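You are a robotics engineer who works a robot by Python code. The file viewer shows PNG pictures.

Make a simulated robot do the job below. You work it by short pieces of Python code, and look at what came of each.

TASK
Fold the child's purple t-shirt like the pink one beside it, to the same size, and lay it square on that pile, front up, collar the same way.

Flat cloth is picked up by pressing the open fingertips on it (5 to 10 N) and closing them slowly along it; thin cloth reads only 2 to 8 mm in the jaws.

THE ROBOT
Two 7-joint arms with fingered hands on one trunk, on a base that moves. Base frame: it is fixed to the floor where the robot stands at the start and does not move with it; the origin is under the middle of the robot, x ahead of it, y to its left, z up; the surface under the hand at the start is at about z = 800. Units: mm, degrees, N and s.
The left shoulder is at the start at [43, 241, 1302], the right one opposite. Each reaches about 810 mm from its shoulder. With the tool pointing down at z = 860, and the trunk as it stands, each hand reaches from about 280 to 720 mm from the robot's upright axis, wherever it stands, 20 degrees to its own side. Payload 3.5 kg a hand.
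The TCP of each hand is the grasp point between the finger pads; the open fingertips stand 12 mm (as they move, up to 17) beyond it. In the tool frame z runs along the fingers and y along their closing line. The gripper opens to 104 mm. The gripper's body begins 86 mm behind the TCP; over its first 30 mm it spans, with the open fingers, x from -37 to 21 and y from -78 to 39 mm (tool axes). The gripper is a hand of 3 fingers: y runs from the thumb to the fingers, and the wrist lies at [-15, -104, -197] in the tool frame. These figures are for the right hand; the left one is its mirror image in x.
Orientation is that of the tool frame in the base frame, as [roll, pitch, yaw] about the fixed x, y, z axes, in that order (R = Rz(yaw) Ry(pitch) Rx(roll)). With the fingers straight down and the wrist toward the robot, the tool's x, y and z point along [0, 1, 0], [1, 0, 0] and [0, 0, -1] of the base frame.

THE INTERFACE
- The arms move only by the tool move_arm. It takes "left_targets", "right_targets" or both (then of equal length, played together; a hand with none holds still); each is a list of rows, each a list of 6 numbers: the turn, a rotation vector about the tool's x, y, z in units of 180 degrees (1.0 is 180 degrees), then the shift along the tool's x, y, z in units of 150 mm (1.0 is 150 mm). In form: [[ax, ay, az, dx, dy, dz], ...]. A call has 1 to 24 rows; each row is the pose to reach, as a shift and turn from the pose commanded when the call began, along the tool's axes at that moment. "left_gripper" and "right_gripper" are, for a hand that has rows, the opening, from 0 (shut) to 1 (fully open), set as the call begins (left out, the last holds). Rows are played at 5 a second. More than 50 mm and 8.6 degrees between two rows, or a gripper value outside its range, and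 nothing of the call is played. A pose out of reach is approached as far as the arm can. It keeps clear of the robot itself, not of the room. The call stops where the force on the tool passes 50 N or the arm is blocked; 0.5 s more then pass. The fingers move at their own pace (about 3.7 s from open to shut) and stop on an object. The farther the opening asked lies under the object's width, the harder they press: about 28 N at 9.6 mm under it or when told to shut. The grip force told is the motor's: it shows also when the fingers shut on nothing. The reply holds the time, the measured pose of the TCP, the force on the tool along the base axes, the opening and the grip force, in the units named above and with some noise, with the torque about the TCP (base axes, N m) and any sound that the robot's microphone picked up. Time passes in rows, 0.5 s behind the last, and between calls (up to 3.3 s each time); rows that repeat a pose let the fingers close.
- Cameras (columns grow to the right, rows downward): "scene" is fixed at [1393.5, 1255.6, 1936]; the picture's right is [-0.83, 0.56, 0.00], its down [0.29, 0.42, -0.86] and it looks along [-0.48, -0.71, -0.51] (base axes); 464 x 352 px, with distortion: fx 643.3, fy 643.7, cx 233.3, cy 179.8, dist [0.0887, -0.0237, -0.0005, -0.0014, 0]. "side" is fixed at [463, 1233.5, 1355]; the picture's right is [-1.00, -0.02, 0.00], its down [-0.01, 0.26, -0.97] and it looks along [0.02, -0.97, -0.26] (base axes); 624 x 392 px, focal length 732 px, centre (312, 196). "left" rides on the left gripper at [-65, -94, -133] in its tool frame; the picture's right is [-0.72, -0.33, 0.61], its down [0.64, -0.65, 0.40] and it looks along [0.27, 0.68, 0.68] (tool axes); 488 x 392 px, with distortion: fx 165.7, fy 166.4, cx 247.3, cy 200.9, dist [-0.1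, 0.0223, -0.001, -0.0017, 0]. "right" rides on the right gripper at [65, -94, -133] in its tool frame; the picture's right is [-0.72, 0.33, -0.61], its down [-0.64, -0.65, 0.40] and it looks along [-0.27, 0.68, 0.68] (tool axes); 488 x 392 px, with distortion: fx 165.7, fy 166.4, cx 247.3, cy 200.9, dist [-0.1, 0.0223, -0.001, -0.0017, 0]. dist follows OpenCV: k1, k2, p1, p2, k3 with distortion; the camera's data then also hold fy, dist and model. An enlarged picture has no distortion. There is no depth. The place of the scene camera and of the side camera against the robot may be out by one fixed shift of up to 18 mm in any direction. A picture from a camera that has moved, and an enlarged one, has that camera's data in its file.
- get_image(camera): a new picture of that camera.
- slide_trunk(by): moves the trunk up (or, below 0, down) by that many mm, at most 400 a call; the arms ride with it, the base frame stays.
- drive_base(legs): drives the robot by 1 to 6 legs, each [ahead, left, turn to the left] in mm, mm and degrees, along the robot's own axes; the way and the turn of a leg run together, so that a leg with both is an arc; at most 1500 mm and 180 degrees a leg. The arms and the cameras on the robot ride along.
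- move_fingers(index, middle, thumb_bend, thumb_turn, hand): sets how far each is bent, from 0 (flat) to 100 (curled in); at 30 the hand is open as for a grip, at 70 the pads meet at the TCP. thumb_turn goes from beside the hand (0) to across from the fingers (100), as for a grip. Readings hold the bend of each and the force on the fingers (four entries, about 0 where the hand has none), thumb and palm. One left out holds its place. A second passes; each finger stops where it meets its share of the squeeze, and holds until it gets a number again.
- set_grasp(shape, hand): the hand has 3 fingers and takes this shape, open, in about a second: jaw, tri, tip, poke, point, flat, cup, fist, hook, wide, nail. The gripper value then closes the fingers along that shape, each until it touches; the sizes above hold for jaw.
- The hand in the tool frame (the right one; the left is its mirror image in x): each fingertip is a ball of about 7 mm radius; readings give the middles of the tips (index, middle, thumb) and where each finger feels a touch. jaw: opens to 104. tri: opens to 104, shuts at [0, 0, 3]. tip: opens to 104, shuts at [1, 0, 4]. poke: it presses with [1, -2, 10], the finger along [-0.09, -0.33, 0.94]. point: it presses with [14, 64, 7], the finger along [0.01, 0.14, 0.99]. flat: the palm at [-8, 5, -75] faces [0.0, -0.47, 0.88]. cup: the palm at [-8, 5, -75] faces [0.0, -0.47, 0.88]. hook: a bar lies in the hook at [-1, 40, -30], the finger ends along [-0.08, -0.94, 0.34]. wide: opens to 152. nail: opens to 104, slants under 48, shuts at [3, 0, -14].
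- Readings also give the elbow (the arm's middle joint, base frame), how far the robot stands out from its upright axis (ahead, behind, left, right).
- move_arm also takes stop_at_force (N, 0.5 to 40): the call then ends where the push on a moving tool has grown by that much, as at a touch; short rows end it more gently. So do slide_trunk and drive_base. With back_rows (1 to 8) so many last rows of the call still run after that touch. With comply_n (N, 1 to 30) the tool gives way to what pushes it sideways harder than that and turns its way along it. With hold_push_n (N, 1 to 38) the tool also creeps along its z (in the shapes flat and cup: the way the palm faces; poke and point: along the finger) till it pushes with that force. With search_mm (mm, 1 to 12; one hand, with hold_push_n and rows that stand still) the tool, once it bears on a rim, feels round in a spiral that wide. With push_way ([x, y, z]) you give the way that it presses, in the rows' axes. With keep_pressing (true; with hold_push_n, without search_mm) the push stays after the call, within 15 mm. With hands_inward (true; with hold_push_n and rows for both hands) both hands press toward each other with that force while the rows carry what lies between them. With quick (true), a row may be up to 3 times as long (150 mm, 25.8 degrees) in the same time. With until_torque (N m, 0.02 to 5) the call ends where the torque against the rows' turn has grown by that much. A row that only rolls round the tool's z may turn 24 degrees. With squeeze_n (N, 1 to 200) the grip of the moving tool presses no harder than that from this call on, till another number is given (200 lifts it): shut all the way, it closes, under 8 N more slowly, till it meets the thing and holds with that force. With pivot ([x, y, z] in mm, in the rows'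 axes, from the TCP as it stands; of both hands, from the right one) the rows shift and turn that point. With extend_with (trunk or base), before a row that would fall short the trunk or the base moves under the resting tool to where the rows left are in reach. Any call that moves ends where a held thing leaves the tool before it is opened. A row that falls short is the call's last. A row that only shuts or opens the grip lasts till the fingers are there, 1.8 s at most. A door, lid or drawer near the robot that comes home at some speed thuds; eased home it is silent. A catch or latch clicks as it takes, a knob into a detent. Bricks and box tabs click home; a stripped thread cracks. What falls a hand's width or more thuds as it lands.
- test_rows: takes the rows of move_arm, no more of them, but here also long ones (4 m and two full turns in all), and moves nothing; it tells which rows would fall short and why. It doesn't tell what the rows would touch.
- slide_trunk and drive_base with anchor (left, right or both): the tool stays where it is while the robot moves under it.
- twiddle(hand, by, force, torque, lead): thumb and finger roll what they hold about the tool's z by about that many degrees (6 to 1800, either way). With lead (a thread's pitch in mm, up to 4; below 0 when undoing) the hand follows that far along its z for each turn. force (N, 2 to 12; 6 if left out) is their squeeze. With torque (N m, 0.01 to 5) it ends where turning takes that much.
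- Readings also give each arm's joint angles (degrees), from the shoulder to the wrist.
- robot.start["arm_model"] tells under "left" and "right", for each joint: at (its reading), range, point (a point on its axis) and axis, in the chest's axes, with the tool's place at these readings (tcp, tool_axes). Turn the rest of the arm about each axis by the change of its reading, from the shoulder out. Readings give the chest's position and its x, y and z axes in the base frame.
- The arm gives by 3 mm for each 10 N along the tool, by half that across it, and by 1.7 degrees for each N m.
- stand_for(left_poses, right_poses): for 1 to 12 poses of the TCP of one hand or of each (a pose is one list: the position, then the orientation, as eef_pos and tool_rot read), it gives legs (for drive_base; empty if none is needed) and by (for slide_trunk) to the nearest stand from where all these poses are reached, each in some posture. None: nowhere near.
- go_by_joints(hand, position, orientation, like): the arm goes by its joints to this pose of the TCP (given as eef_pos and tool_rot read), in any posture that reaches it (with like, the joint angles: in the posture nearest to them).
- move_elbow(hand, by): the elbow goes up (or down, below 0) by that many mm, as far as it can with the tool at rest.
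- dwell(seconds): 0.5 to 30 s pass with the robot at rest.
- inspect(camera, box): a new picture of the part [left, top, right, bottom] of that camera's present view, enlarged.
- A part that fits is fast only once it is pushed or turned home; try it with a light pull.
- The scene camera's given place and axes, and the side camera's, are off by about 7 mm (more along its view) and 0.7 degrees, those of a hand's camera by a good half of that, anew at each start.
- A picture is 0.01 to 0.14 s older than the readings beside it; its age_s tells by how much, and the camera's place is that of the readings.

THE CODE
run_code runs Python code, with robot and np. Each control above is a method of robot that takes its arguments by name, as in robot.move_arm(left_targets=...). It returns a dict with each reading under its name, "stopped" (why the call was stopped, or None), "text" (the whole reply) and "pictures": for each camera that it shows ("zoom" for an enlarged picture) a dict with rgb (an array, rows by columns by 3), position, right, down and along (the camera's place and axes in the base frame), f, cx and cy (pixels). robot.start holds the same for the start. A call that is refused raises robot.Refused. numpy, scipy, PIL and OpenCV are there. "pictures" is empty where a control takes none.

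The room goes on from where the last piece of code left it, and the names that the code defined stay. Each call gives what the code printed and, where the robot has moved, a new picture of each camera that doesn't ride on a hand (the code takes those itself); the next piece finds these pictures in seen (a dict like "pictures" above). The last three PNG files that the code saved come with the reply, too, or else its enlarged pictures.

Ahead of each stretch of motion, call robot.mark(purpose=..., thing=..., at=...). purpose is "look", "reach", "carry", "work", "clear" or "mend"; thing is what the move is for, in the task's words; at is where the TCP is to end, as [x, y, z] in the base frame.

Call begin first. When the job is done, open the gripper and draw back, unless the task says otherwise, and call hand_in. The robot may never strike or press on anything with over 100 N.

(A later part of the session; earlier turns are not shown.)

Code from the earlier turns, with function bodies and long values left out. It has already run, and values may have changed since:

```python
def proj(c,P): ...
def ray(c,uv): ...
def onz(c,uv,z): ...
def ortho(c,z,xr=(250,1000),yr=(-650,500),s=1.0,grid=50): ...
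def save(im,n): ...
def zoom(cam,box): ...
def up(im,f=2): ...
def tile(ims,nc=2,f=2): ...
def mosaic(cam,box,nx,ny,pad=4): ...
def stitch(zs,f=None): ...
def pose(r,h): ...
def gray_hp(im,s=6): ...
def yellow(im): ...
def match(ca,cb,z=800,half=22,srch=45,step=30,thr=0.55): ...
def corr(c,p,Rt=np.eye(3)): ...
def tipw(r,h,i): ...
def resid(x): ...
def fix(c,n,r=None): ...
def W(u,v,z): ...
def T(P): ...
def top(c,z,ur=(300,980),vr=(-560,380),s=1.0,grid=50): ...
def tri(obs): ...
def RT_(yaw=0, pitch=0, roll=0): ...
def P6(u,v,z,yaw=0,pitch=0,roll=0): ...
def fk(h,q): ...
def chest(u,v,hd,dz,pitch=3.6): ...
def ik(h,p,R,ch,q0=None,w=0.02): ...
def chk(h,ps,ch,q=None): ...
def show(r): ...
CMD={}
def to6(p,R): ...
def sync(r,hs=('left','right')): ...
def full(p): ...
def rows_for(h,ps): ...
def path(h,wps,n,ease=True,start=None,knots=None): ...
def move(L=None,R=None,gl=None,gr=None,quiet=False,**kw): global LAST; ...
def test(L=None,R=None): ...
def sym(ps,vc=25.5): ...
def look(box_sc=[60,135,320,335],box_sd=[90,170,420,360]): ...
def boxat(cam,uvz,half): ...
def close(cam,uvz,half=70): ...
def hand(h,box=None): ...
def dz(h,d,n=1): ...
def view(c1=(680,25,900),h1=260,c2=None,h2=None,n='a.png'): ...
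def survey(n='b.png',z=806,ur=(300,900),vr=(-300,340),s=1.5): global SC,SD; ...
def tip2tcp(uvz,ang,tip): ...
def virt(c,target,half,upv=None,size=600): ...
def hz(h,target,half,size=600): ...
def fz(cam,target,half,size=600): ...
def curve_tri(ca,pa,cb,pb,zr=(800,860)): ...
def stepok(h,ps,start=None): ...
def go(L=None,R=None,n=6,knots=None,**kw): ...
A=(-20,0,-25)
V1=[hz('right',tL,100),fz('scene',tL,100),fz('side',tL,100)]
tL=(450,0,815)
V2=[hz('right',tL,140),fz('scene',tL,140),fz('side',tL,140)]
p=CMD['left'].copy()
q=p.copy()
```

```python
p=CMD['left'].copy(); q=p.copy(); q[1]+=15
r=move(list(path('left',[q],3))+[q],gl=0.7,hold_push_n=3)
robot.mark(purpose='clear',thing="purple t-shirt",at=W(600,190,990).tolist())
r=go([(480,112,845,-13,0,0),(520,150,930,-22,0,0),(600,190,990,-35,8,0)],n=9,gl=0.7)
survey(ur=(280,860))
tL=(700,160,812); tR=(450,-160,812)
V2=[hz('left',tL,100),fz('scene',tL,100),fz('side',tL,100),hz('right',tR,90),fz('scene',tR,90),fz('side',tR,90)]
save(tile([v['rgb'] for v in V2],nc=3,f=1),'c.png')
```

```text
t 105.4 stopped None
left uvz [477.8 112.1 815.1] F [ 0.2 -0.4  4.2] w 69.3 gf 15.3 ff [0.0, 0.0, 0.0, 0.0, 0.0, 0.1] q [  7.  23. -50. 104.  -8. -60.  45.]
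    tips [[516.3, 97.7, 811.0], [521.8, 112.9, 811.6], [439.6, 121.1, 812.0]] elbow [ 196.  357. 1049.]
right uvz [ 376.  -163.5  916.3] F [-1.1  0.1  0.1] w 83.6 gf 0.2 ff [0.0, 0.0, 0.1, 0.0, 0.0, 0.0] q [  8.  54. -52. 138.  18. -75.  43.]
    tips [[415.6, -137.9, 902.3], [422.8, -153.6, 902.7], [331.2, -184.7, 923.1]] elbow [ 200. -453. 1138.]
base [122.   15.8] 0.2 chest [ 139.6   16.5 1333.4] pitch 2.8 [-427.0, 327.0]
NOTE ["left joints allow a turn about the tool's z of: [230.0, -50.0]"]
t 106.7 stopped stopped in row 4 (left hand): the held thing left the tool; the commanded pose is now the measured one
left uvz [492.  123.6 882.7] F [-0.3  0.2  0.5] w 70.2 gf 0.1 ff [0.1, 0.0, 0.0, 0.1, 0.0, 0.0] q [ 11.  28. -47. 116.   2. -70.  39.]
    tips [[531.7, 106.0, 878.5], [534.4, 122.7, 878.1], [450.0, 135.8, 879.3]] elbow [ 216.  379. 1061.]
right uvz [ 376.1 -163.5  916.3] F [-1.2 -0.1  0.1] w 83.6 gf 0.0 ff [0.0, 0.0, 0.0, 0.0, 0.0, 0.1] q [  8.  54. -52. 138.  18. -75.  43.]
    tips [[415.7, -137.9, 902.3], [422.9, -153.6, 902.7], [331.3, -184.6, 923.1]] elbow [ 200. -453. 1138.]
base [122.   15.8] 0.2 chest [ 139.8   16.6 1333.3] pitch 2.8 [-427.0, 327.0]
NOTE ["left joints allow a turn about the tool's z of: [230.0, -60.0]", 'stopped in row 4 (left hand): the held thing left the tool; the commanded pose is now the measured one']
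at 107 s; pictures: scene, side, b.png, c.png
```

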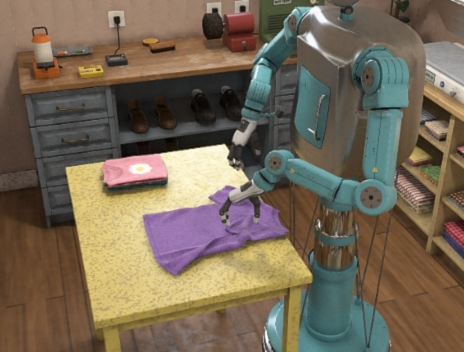

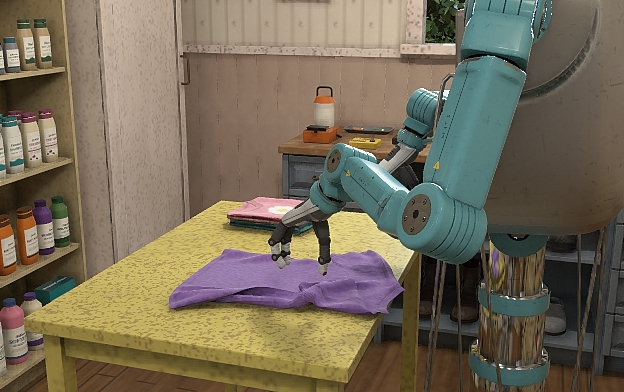

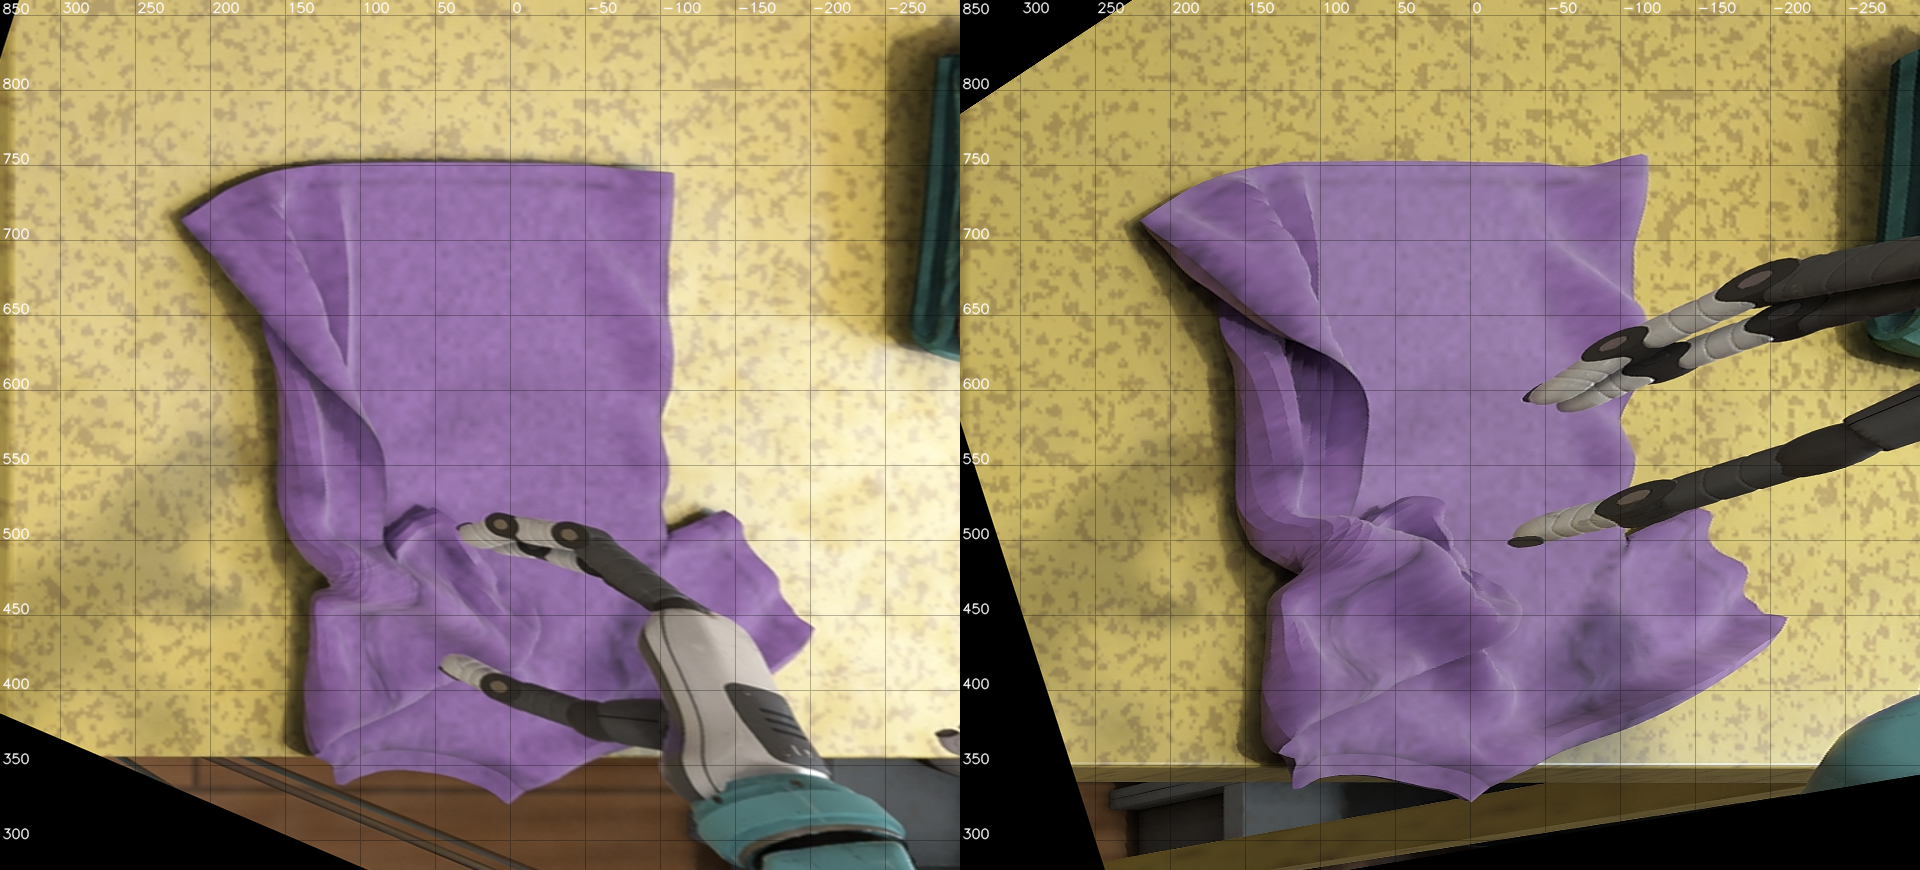

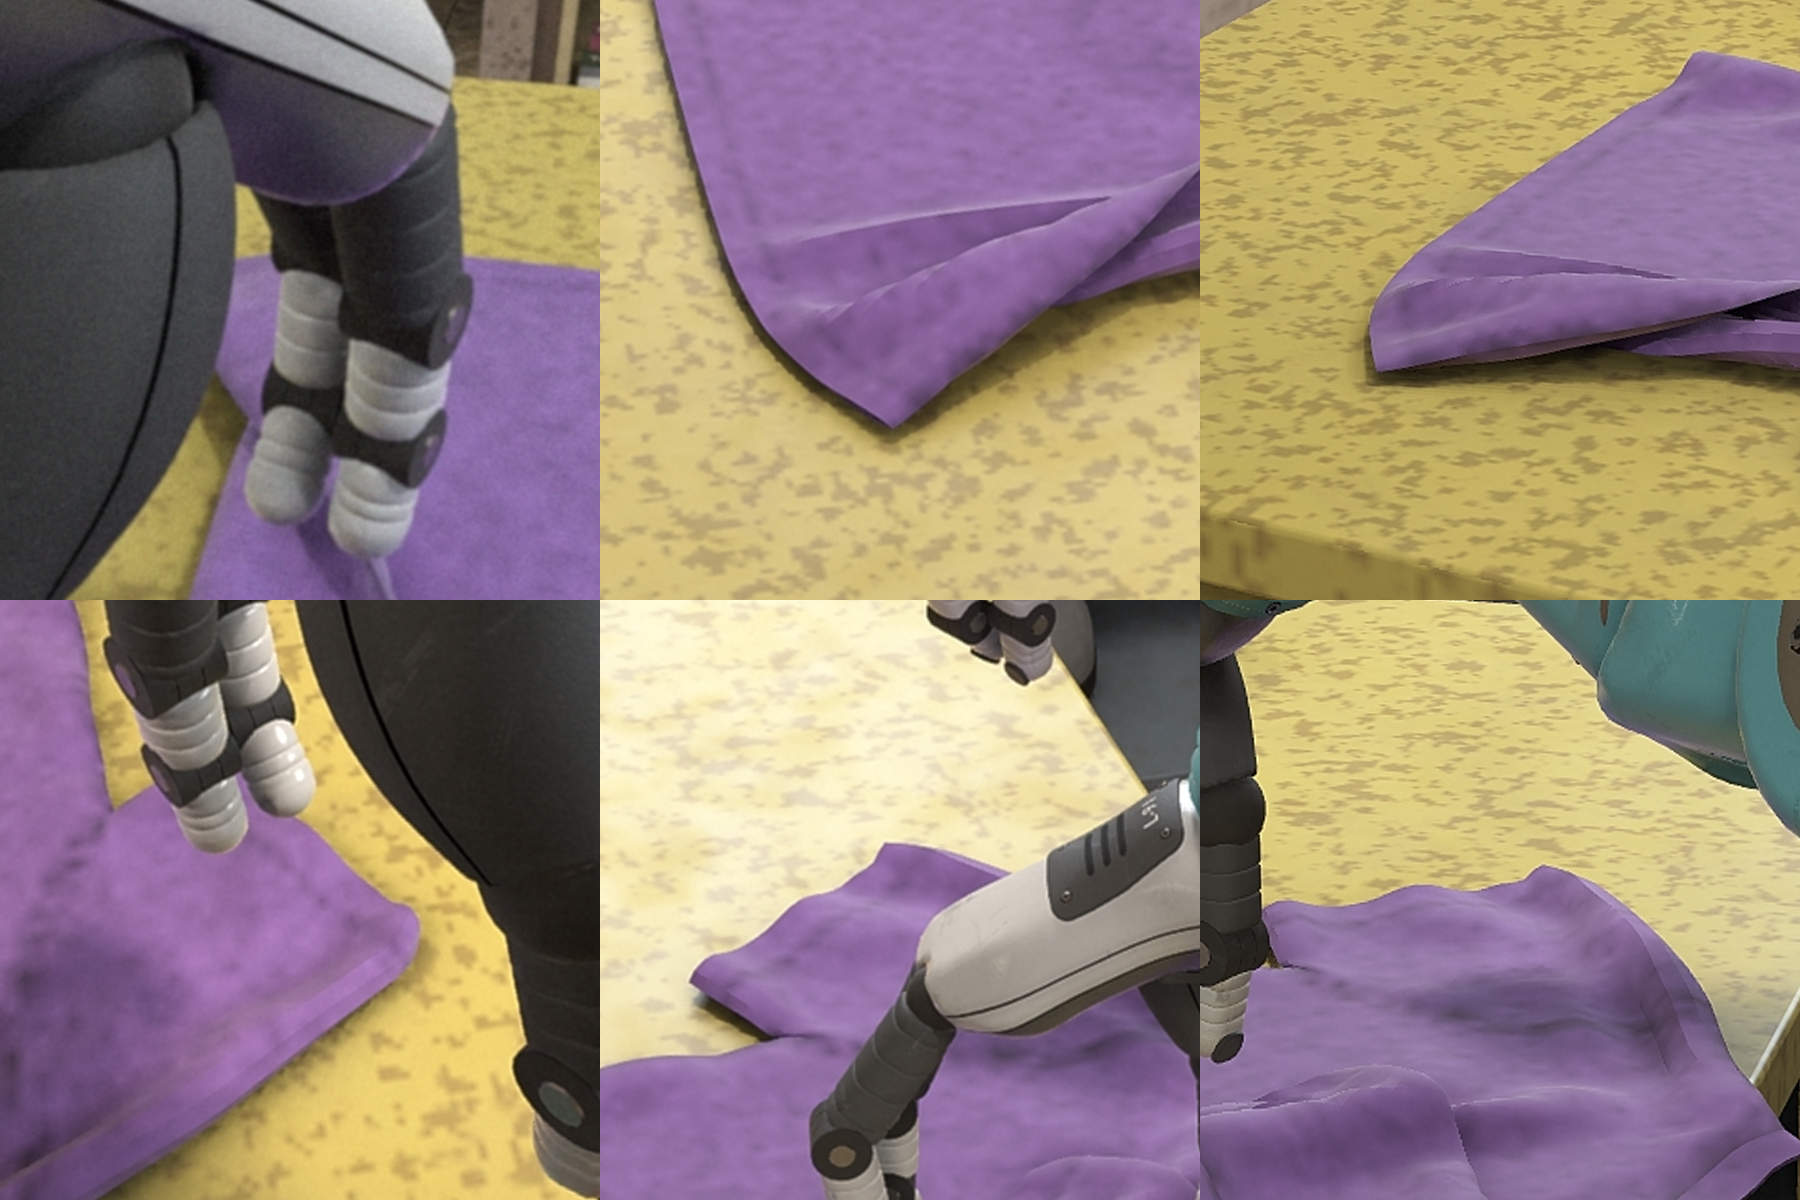

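```python
robot.mark(purpose='reach',thing="right sleeve of the purple t-shirt",at=W(461,-151,813).tolist())
Rw=[(420,-160,900,62,-11,0),(455,-153,865,100,-2,0),(461.5,-151,842,110,0,0),(461.5,-151,824,110,0,0)]
Lw=[(520,160,920,-28,2,0),(560,200,945,-42,5,0),(585,220,950,-50,6,0),(595,228,950,-54,6,0)]
test(Lw,Rw)
r=go(Lw,Rw,n=15,gl=0.3,gr=0.29)
tR=(465,-155,812)
V2=[hz('right',tR,70),fz('scene',tR,70),fz('side',tR,70)]
save(tile([v['rgb'] for v in V2],nc=3,f=1),'c.png')
```

```text
every row is in reach
left fingertips at the last pose, as now bent (base frame): [[644.0, 7.0, 950.0], [660.0, 13.0, 950.0], [621.0, 90.0, 942.0]]
right fingertips at the last pose, as now bent (base frame): [[390.0, -228.0, 823.0], [407.0, -228.0, 823.0], [402.0, -326.0, 823.0]]
t 110.2 stopped None
left uvz [594.8 227.9 950.2] F [-0.6  0.3  0.1] w 31.5 gf 0.0 ff [0.1, 0.0, 0.0, 0.0, 0.0, 0.1] q [ 35.  49. -47.  96.  74. -48. -28.]
    tips [[602.6, 206.7, 948.5], [617.4, 215.0, 948.7], [580.7, 246.6, 944.9]] elbow [ 289.  471. 1161.]
right uvz [ 460.7 -151.5  826.4] F [-1.  -0.8  1.1] w 29.5 gf 0.0 ff [0.0, 0.0, 0.0, 0.0, 0.0, 0.0] q [ 35.  41. -65.  85.  90. -62. -85.]
    tips [[447.1, -131.5, 822.1], [463.8, -127.2, 822.0], [469.3, -173.3, 822.8]] elbow [ 305. -400. 1132.]
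base [122.   15.8] 0.2 chest [ 139.9   16.6 1333.3] pitch 2.8 [-427.0, 327.0]
NOTE ["left joints allow a turn about the tool's z of: [150.0, -150.0]", "right joints allow a turn about the tool's z of: [150.0, -160.0]"]
at 110 s; pictures: scene, side, c.png
```

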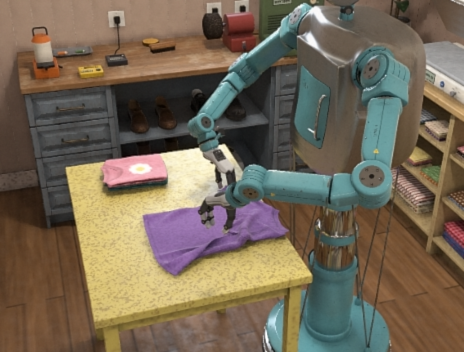

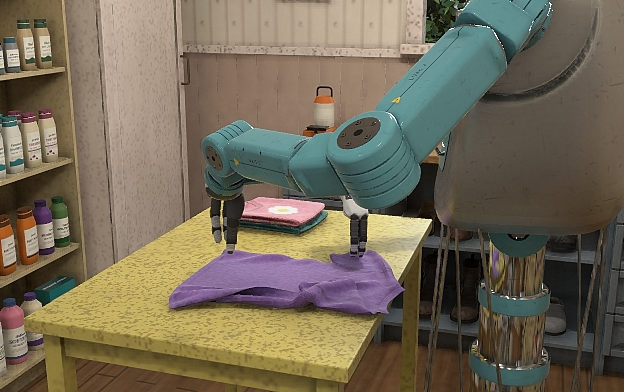

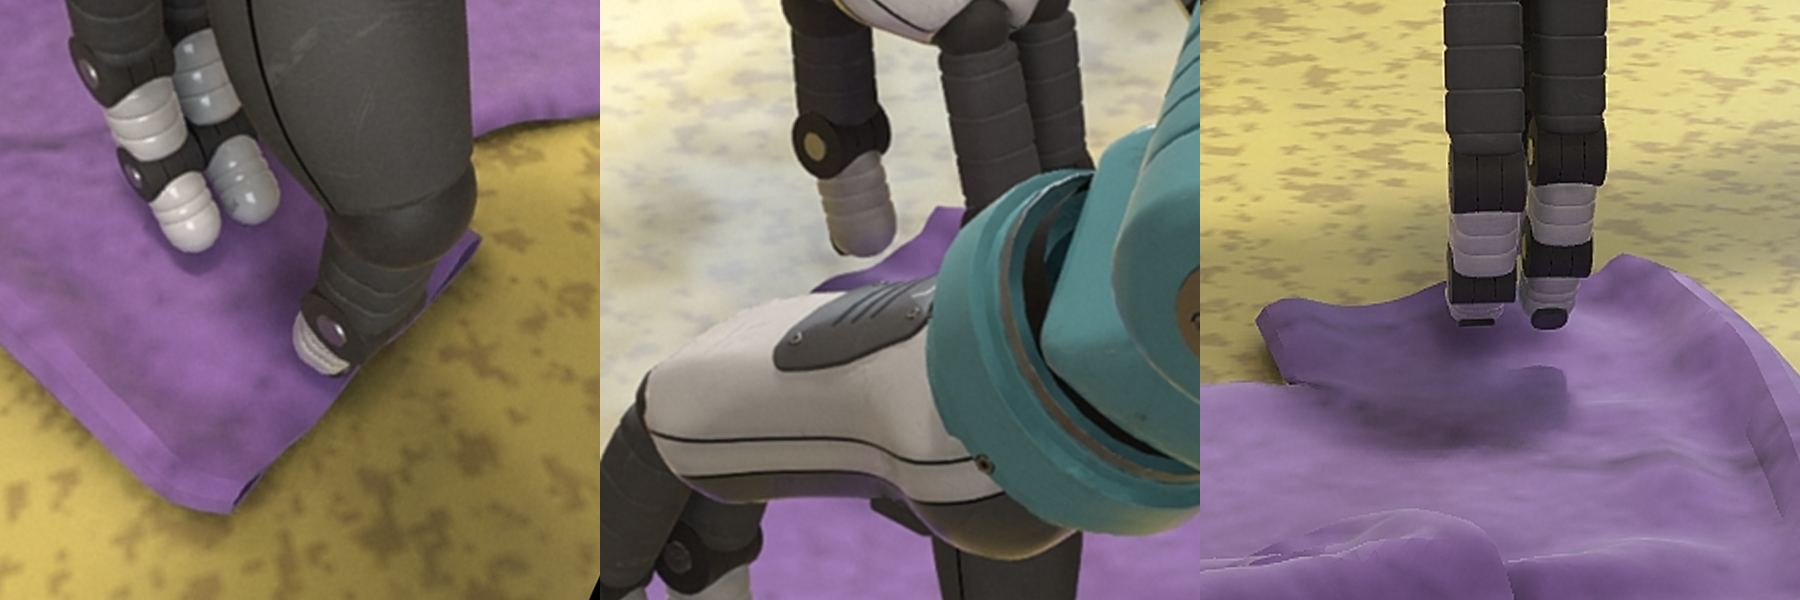

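```python
print(T(onz(V2[0],[(235,510),(290,445),(350,375),(435,300),(478,238)],805)))
print(tri([(V2[0],(233,505)),(V2[2],(424,255))]),tri([(V2[0],(475,235)),(V2[2],(70,303))]))
```

```text
[[ 438.34 -197.74  805.  ]
 [ 453.16 -186.88  805.  ]
 [ 471.23 -173.81  805.  ]
 [ 498.17 -159.29  805.  ]
 [ 516.8  -143.54  805.  ]]
(array([ 441.58, -198.  ,  810.14]), [3.7, 3.7]) (array([ 516.28, -144.86,  809.26]), [1.9, 1.9])
at 110 s; pictures: none, as the robot has not moved
```

```python
def closing(h,half,side,n=8):
    # rows that keep one side's fingertips still while the grip shuts: side=+1 fingers stay, -1 thumb stays
    p=CMD[h].copy(); d=T(RT_(*p[3:])[:,1])*side; out=[]
    for i in range(1,n+1):
        q=p.copy(); q[:3]+=d*min(half,2.8*i); out.append(q)
    return out
a=(459,-144.5,818,110,0,0); b=(459,-144.5,813,110,0,0)
r=move(R=[(459.5,-146,823,110,0,0),a,b,b,b,b],hold_push_n=6,quiet=True)
r=move(R=closing('right',14,+1,8),gr=0,hold_push_n=6)
V1=[hz('right',tR,70),fz('scene',tR,70),fz('side',tR,70)]
robot.mark(purpose='work',thing="fold in the right side of the purple t-shirt",at=W(455,-38,892).tolist())
r=go(R=[(454,-120,840,107,0,0),(455,-88,872,100,0,0),(456,-38,892,92,0,0)],n=9)
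tR=(470,-60,845)
V2=[hz('right',tR,110),hz('left',tR,120),fz('side',tR,120)]
save(tile([v['rgb'] for v in V1+V2],nc=3,f=1),'a.png')
```

```text
NOTE ["right joints allow a turn about the tool's z of: [140.0, -160.0]"]
t 113.7 stopped None
left uvz [594.5 228.  950.3] F [-0.5 -0.1  0.4] w 31.5 gf 0.1 ff [0.0, 0.1, 0.0, 0.0, 0.0, 0.0] q [ 35.  49. -47.  96.  74. -48. -28.]
    tips [[602.4, 206.8, 948.6], [617.2, 215.2, 948.8], [580.5, 246.7, 945.0]] elbow [ 289.  471. 1161.]
right uvz [ 453.9 -131.7  813.7] F [-0.7 -0.8  5. ] w 0.0 gf 27.7 ff [0.1, 0.0, 0.0, 0.0, 0.0, 0.0] q [ 34.  38. -66.  84.  87. -60. -83.]
    tips [[447.8, -133.2, 809.0], [463.1, -125.3, 810.4], [458.3, -139.8, 809.2]] elbow [ 306. -388. 1123.]
base [122.   15.8] 0.2 chest [ 139.5   16.6 1333.3] pitch 2.8 [-427.0, 327.0]
NOTE ["right joints allow a turn about the tool's z of: [140.0, -160.0]"]
t 116.9 stopped None
left uvz [594.7 228.1 950.2] F [-0.4  0.1 -0.1] w 31.5 gf 0.1 ff [0.0, 0.0, 0.0, 0.0, 0.0, 0.0] q [ 35.  49. -47.  96.  74. -48. -28.]
    tips [[602.6, 206.9, 948.5], [617.3, 215.2, 948.7], [580.7, 246.8, 944.9]] elbow [ 289.  471. 1161.]
right uvz [455.5 -38.  890.6] F [-1.8 -0.7  0.2] w 0.0 gf 28.0 ff [0.0, 0.0, 0.0, 0.0, 0.0, 0.1] q [ 36.  34. -66. 103.  67. -57. -39.]
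    tips [[449.8, -38.2, 887.4], [462.3, -34.1, 885.8], [457.3, -47.0, 886.1]] elbow [ 317. -371. 1119.]
base [122.   15.8] 0.2 chest [ 139.9   16.7 1333.3] pitch 2.8 [-427.0, 327.0]
NOTE ["right joints allow a turn about the tool's z of: [120.0, -170.0]"]
at 117 s; pictures: scene, side, a.png
```

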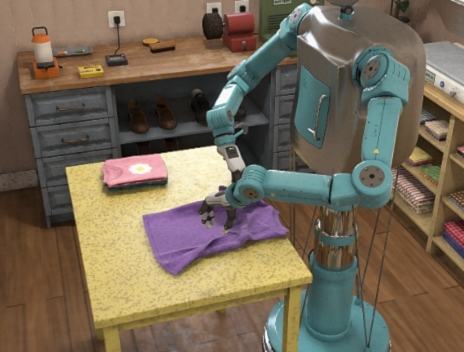

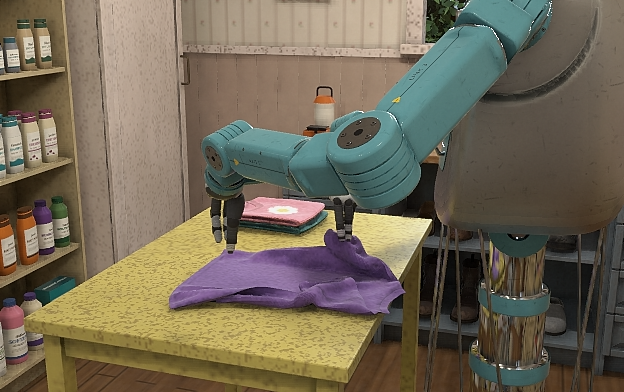

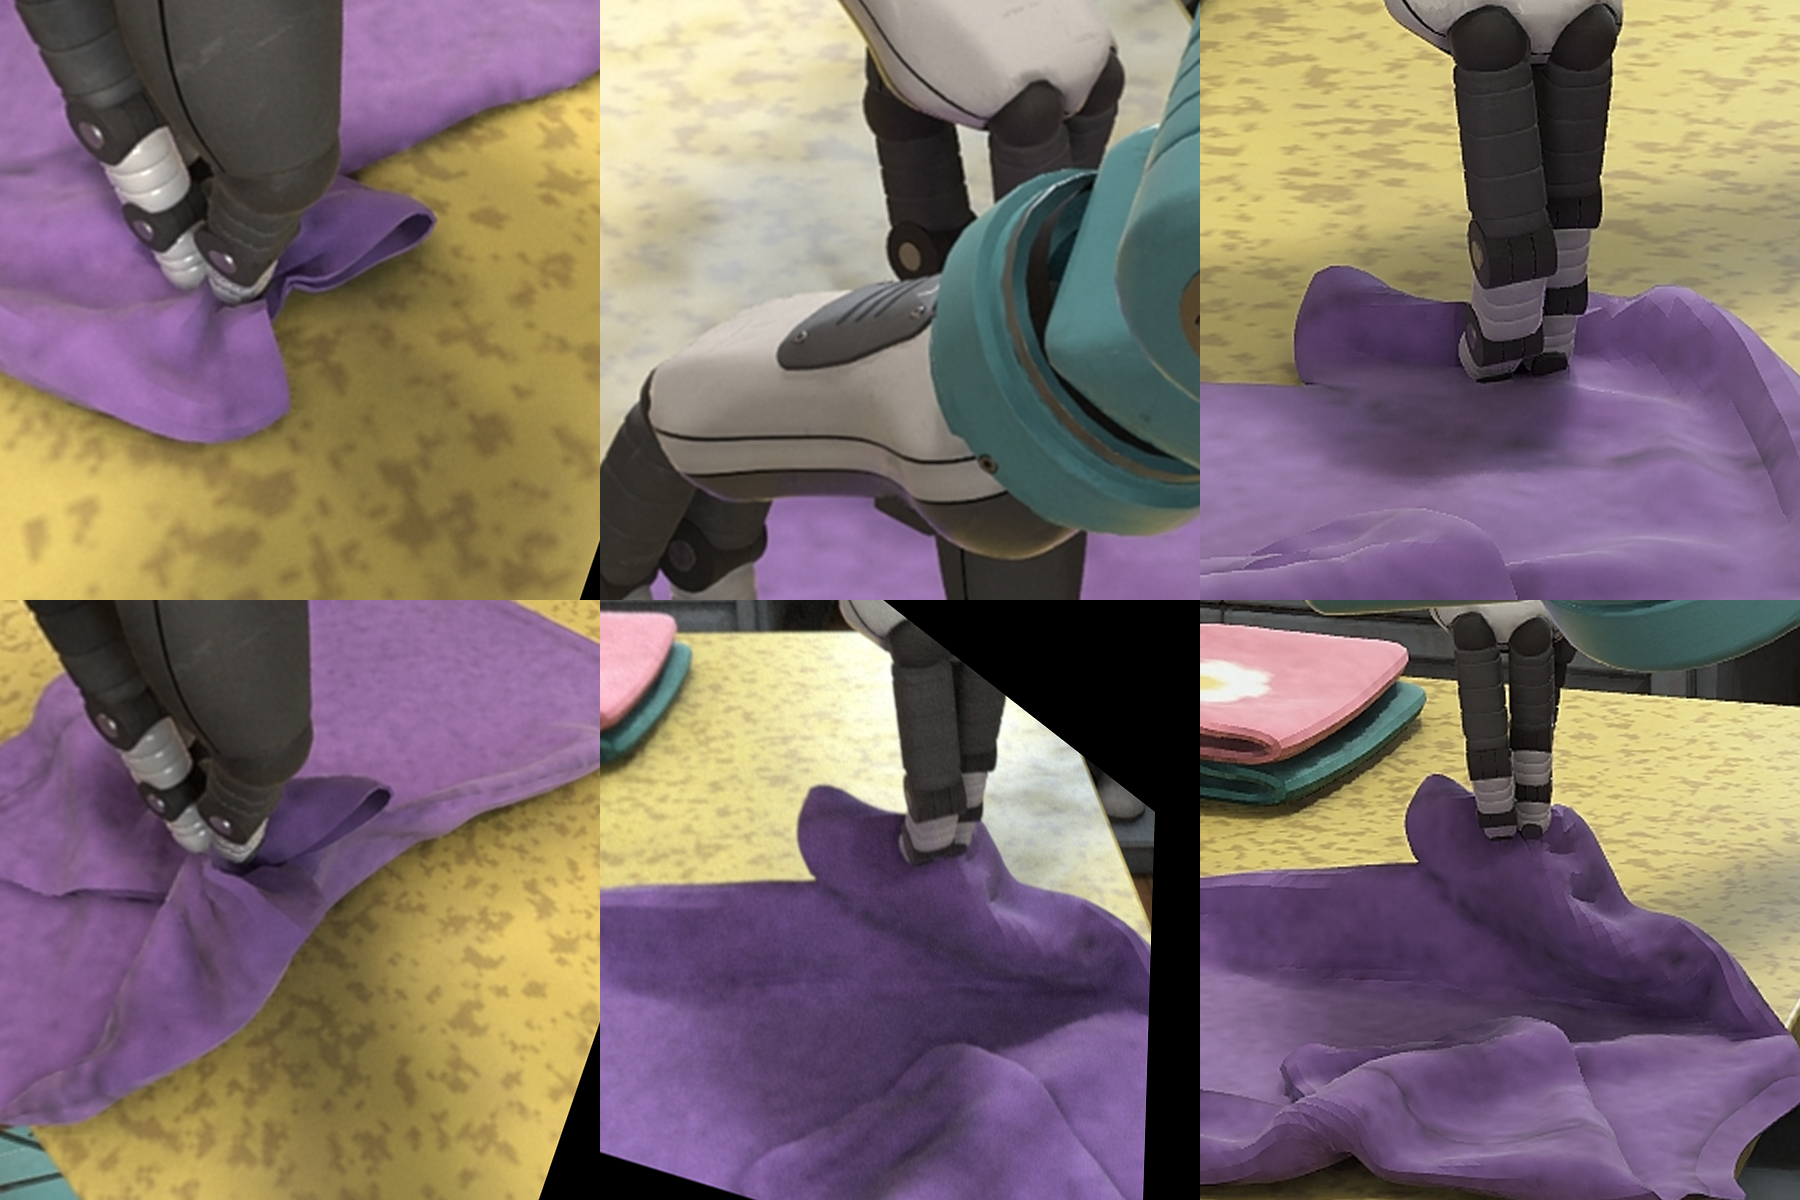

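```python
robot.mark(purpose='work',thing="fold in the right side of the purple t-shirt",at=W(457,48,842).tolist())
Rw=[(457,0,886,85,-11,0),(457,30,866,78,-23,0),(457,48,842,72,-33,0)]
test(None,Rw)
r=go(R=Rw,n=10)
tR=(470,20,820)
V2=[hz('right',tR,110),hz('left',tR,120),fz('side',tR,120)]
save(tile([v['rgb'] for v in V2],nc=3,f=1),'a.png')
save(tile([top(hand('right'),808,(280,860),(-300,340),1.5),top(hand('left'),808,(280,860),(-300,340),1.5)],f=1),'b.png')
```

```text
every row is in reach
right fingertips at the last pose, as now bent (base frame): [[445.0, -82.0, 838.0], [457.0, -87.0, 834.0], [447.0, -93.0, 842.0]]
t 119.6 stopped None
left uvz [594.7 228.1 950.2] F [-0.4  0.3  0.5] w 31.5 gf 0.0 ff [0.0, 0.0, 0.0, 0.1, 0.1, 0.0] q [ 35.  49. -47.  96.  74. -48. -28.]
    tips [[602.6, 206.9, 948.5], [617.3, 215.2, 948.7], [580.7, 246.8, 944.9]] elbow [ 289.  471. 1161.]
right uvz [456.1  48.4 840.5] F [ 0.   0.2 -0.6] w 0.0 gf 28.0 ff [0.0, 0.0, 0.0, 0.1, 0.0, 0.1] q [ 43.  -1. -76.  72.  39. -82.  -3.]
    tips [[449.3, 48.1, 838.2], [462.1, 47.2, 833.5], [455.3, 39.2, 842.3]] elbow [ 360. -188. 1107.]
base [122.   15.8] 0.2 chest [ 139.9   16.8 1333.3] pitch 2.8 [-427.0, 327.0]
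NOTE ["right joints allow a turn about the tool's z of: [60.0, -40.0]"]
at 122 s; pictures: scene, side, a.png, b.png
```

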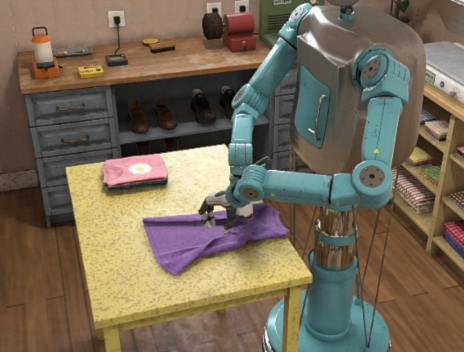

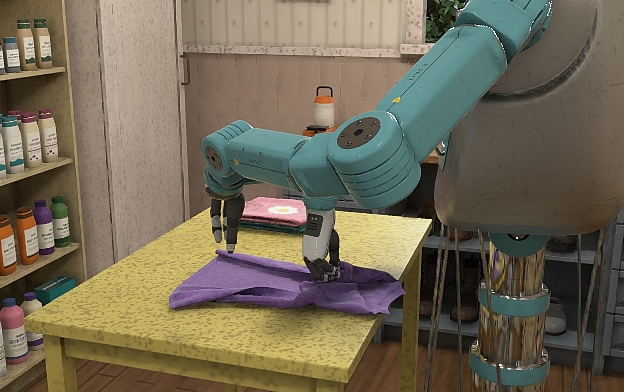

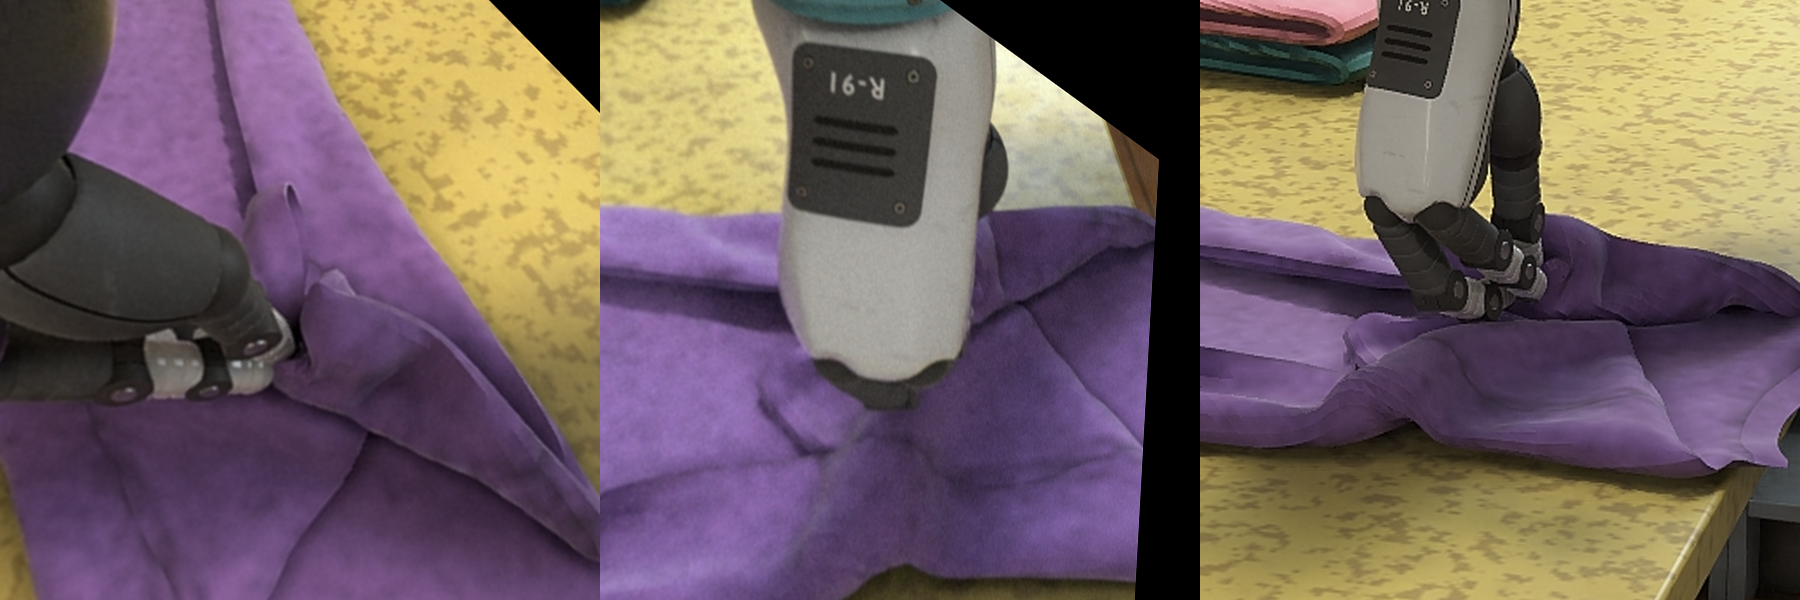

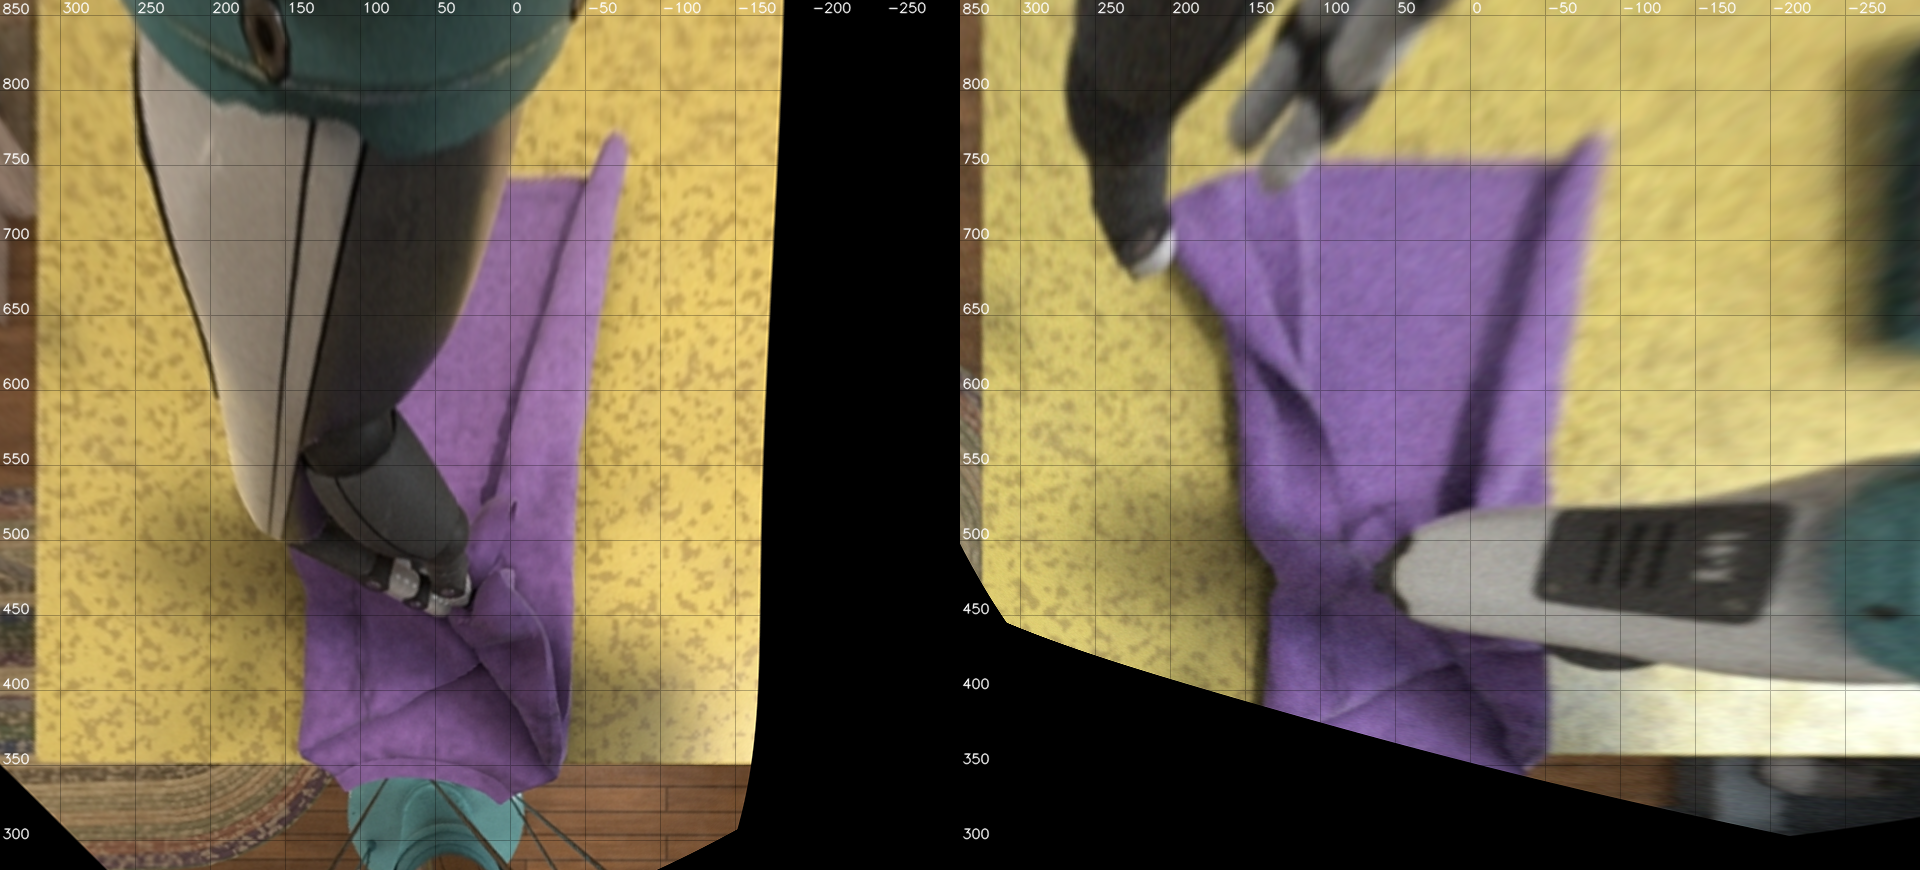

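```python
Rw=[(457,69,841,55,-35,0)]
test(None,Rw)
r=go(R=Rw,n=5)
V2=[hz('right',tR,110),hz('left',tR,120),fz('side',tR,120)]
save(tile([v['rgb'] for v in V2],nc=3,f=1),'a.png')
save(tile([top(hand('right'),808,(280,860),(-300,340),1.5),top(hand('left'),808,(280,860),(-300,340),1.5)],f=1),'b.png')
```

```text
every row is in reach
right fingertips at the last pose, as now bent (base frame): [[452.0, -61.0, 837.0], [461.0, -68.0, 833.0], [451.0, -71.0, 841.0]]
t 126.7 stopped None
left uvz [594.8 228.1 950.1] F [-1.2  0.3  0.5] w 31.5 gf 0.0 ff [0.0, 0.0, 0.0, 0.0, 0.1, 0.0] q [ 35.  49. -47.  96.  74. -48. -28.]
    tips [[602.6, 206.9, 948.4], [617.4, 215.3, 948.6], [580.8, 246.8, 944.8]] elbow [ 289.  471. 1161.]
right uvz [456.3  68.7 838.6] F [-1.5 -0.6 -0.4] w 0.0 gf 28.0 ff [0.1, 0.0, 0.0, 0.0, 0.0, 0.0] q [ 48.  -5. -83.  65.  44. -78.  16.]
    tips [[449.6, 70.3, 836.4], [461.5, 65.6, 831.6], [452.8, 60.1, 840.7]] elbow [ 376. -168. 1126.]
base [122.   15.8] 0.2 chest [ 139.8   16.7 1333.3] pitch 2.8 [-427.0, 327.0]
NOTE ["right joints allow a turn about the tool's z of: [40.0, -40.0]"]
at 129 s; pictures: scene, side, a.png, b.png
```

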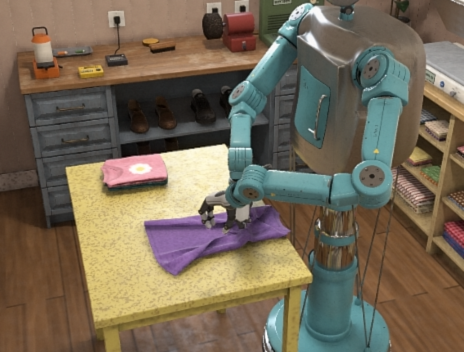

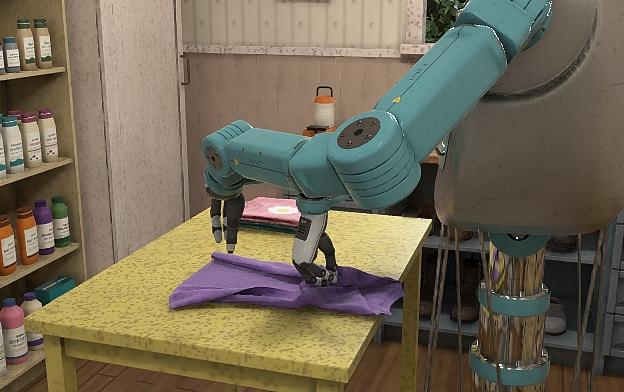

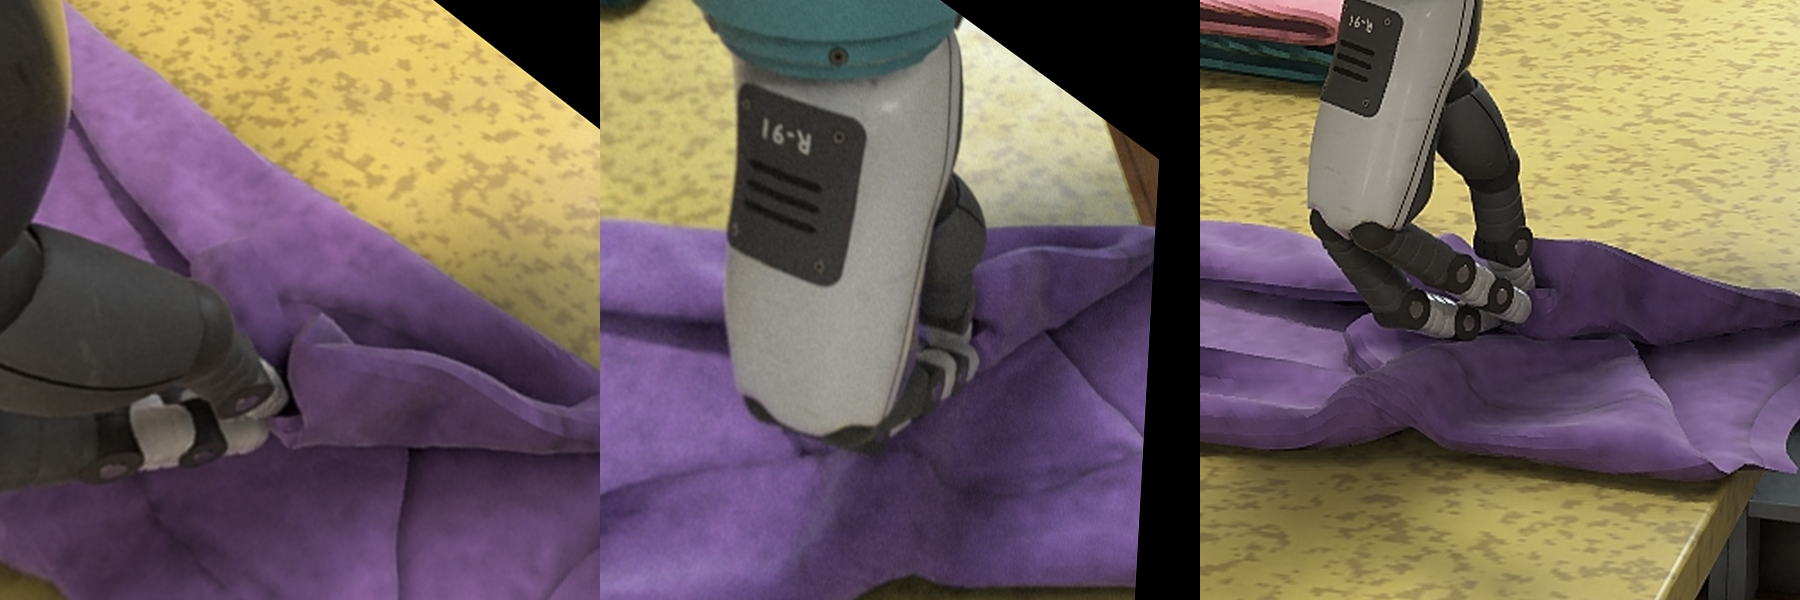

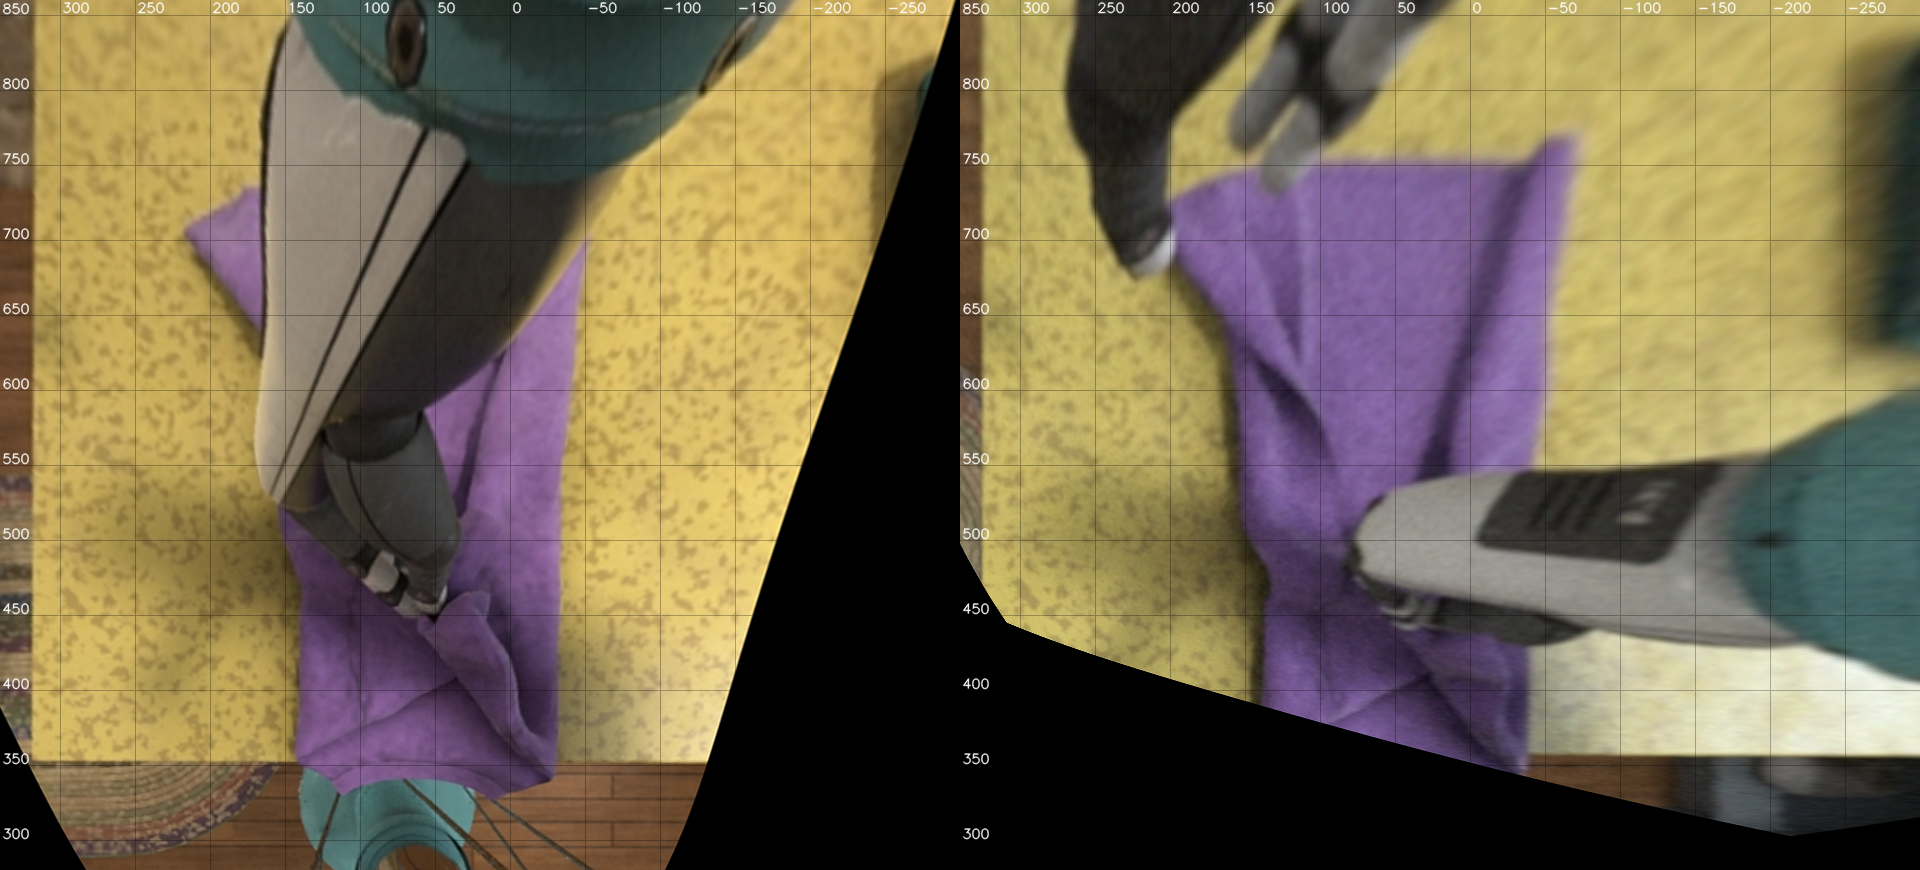

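```python
robot.mark(purpose='clear',thing="right sleeve of the purple t-shirt",at=W(465,20,900).tolist())
r=move(R=[(457,69,843,55,-35,0),(457,70,846,55,-34,0),(457,72,849,55,-33,0)]+list(path('right',[(458,72,868,55,-27,0),(460,55,890,52,-18,0),(465,20,900,48,-10,0)],7,start=(457,72,849,55,-33,0))),gr=0.3)
tR=(440,30,820)
V2=[hz('right',tR,110),hz('left',tR,120),fz('side',tR,120)]
save(tile([v['rgb'] for v in V2],nc=3,f=1),'a.png')
save(tile([top(hand('right'),808,(280,860),(-300,340),1.5),top(hand('left'),808,(280,860),(-300,340),1.5)],f=1),'b.png')
```

```text
t 131.5 stopped None
left uvz [594.6 228.1 950.1] F [-0.9  0.4  0.4] w 31.5 gf 0.1 ff [0.1, 0.1, 0.0, 0.0, 0.1, 0.0] q [ 35.  49. -47.  96.  74. -48. -28.]
    tips [[602.5, 206.8, 948.4], [617.3, 215.2, 948.6], [580.6, 246.8, 944.8]] elbow [ 288.  470. 1162.]
right uvz [464.2  19.4 898.2] F [-0.5  0.8  0.2] w 31.0 gf 0.2 ff [0.0, 0.1, 0.0, 0.0, 0.0, 0.0] q [ 44.  23. -80. 106.  31. -69.  33.]
    tips [[474.7, 41.0, 889.7], [487.1, 27.6, 890.2], [448.1, 1.8, 899.6]] elbow [ 357. -312. 1120.]
base [122.   15.8] 0.2 chest [ 139.7   16.8 1333.9] pitch 2.8 [-427.0, 327.0]
NOTE ["right joints allow a turn about the tool's z of: [70.0, -150.0]"]
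at 131 s; pictures: scene, side, a.png, b.png
```

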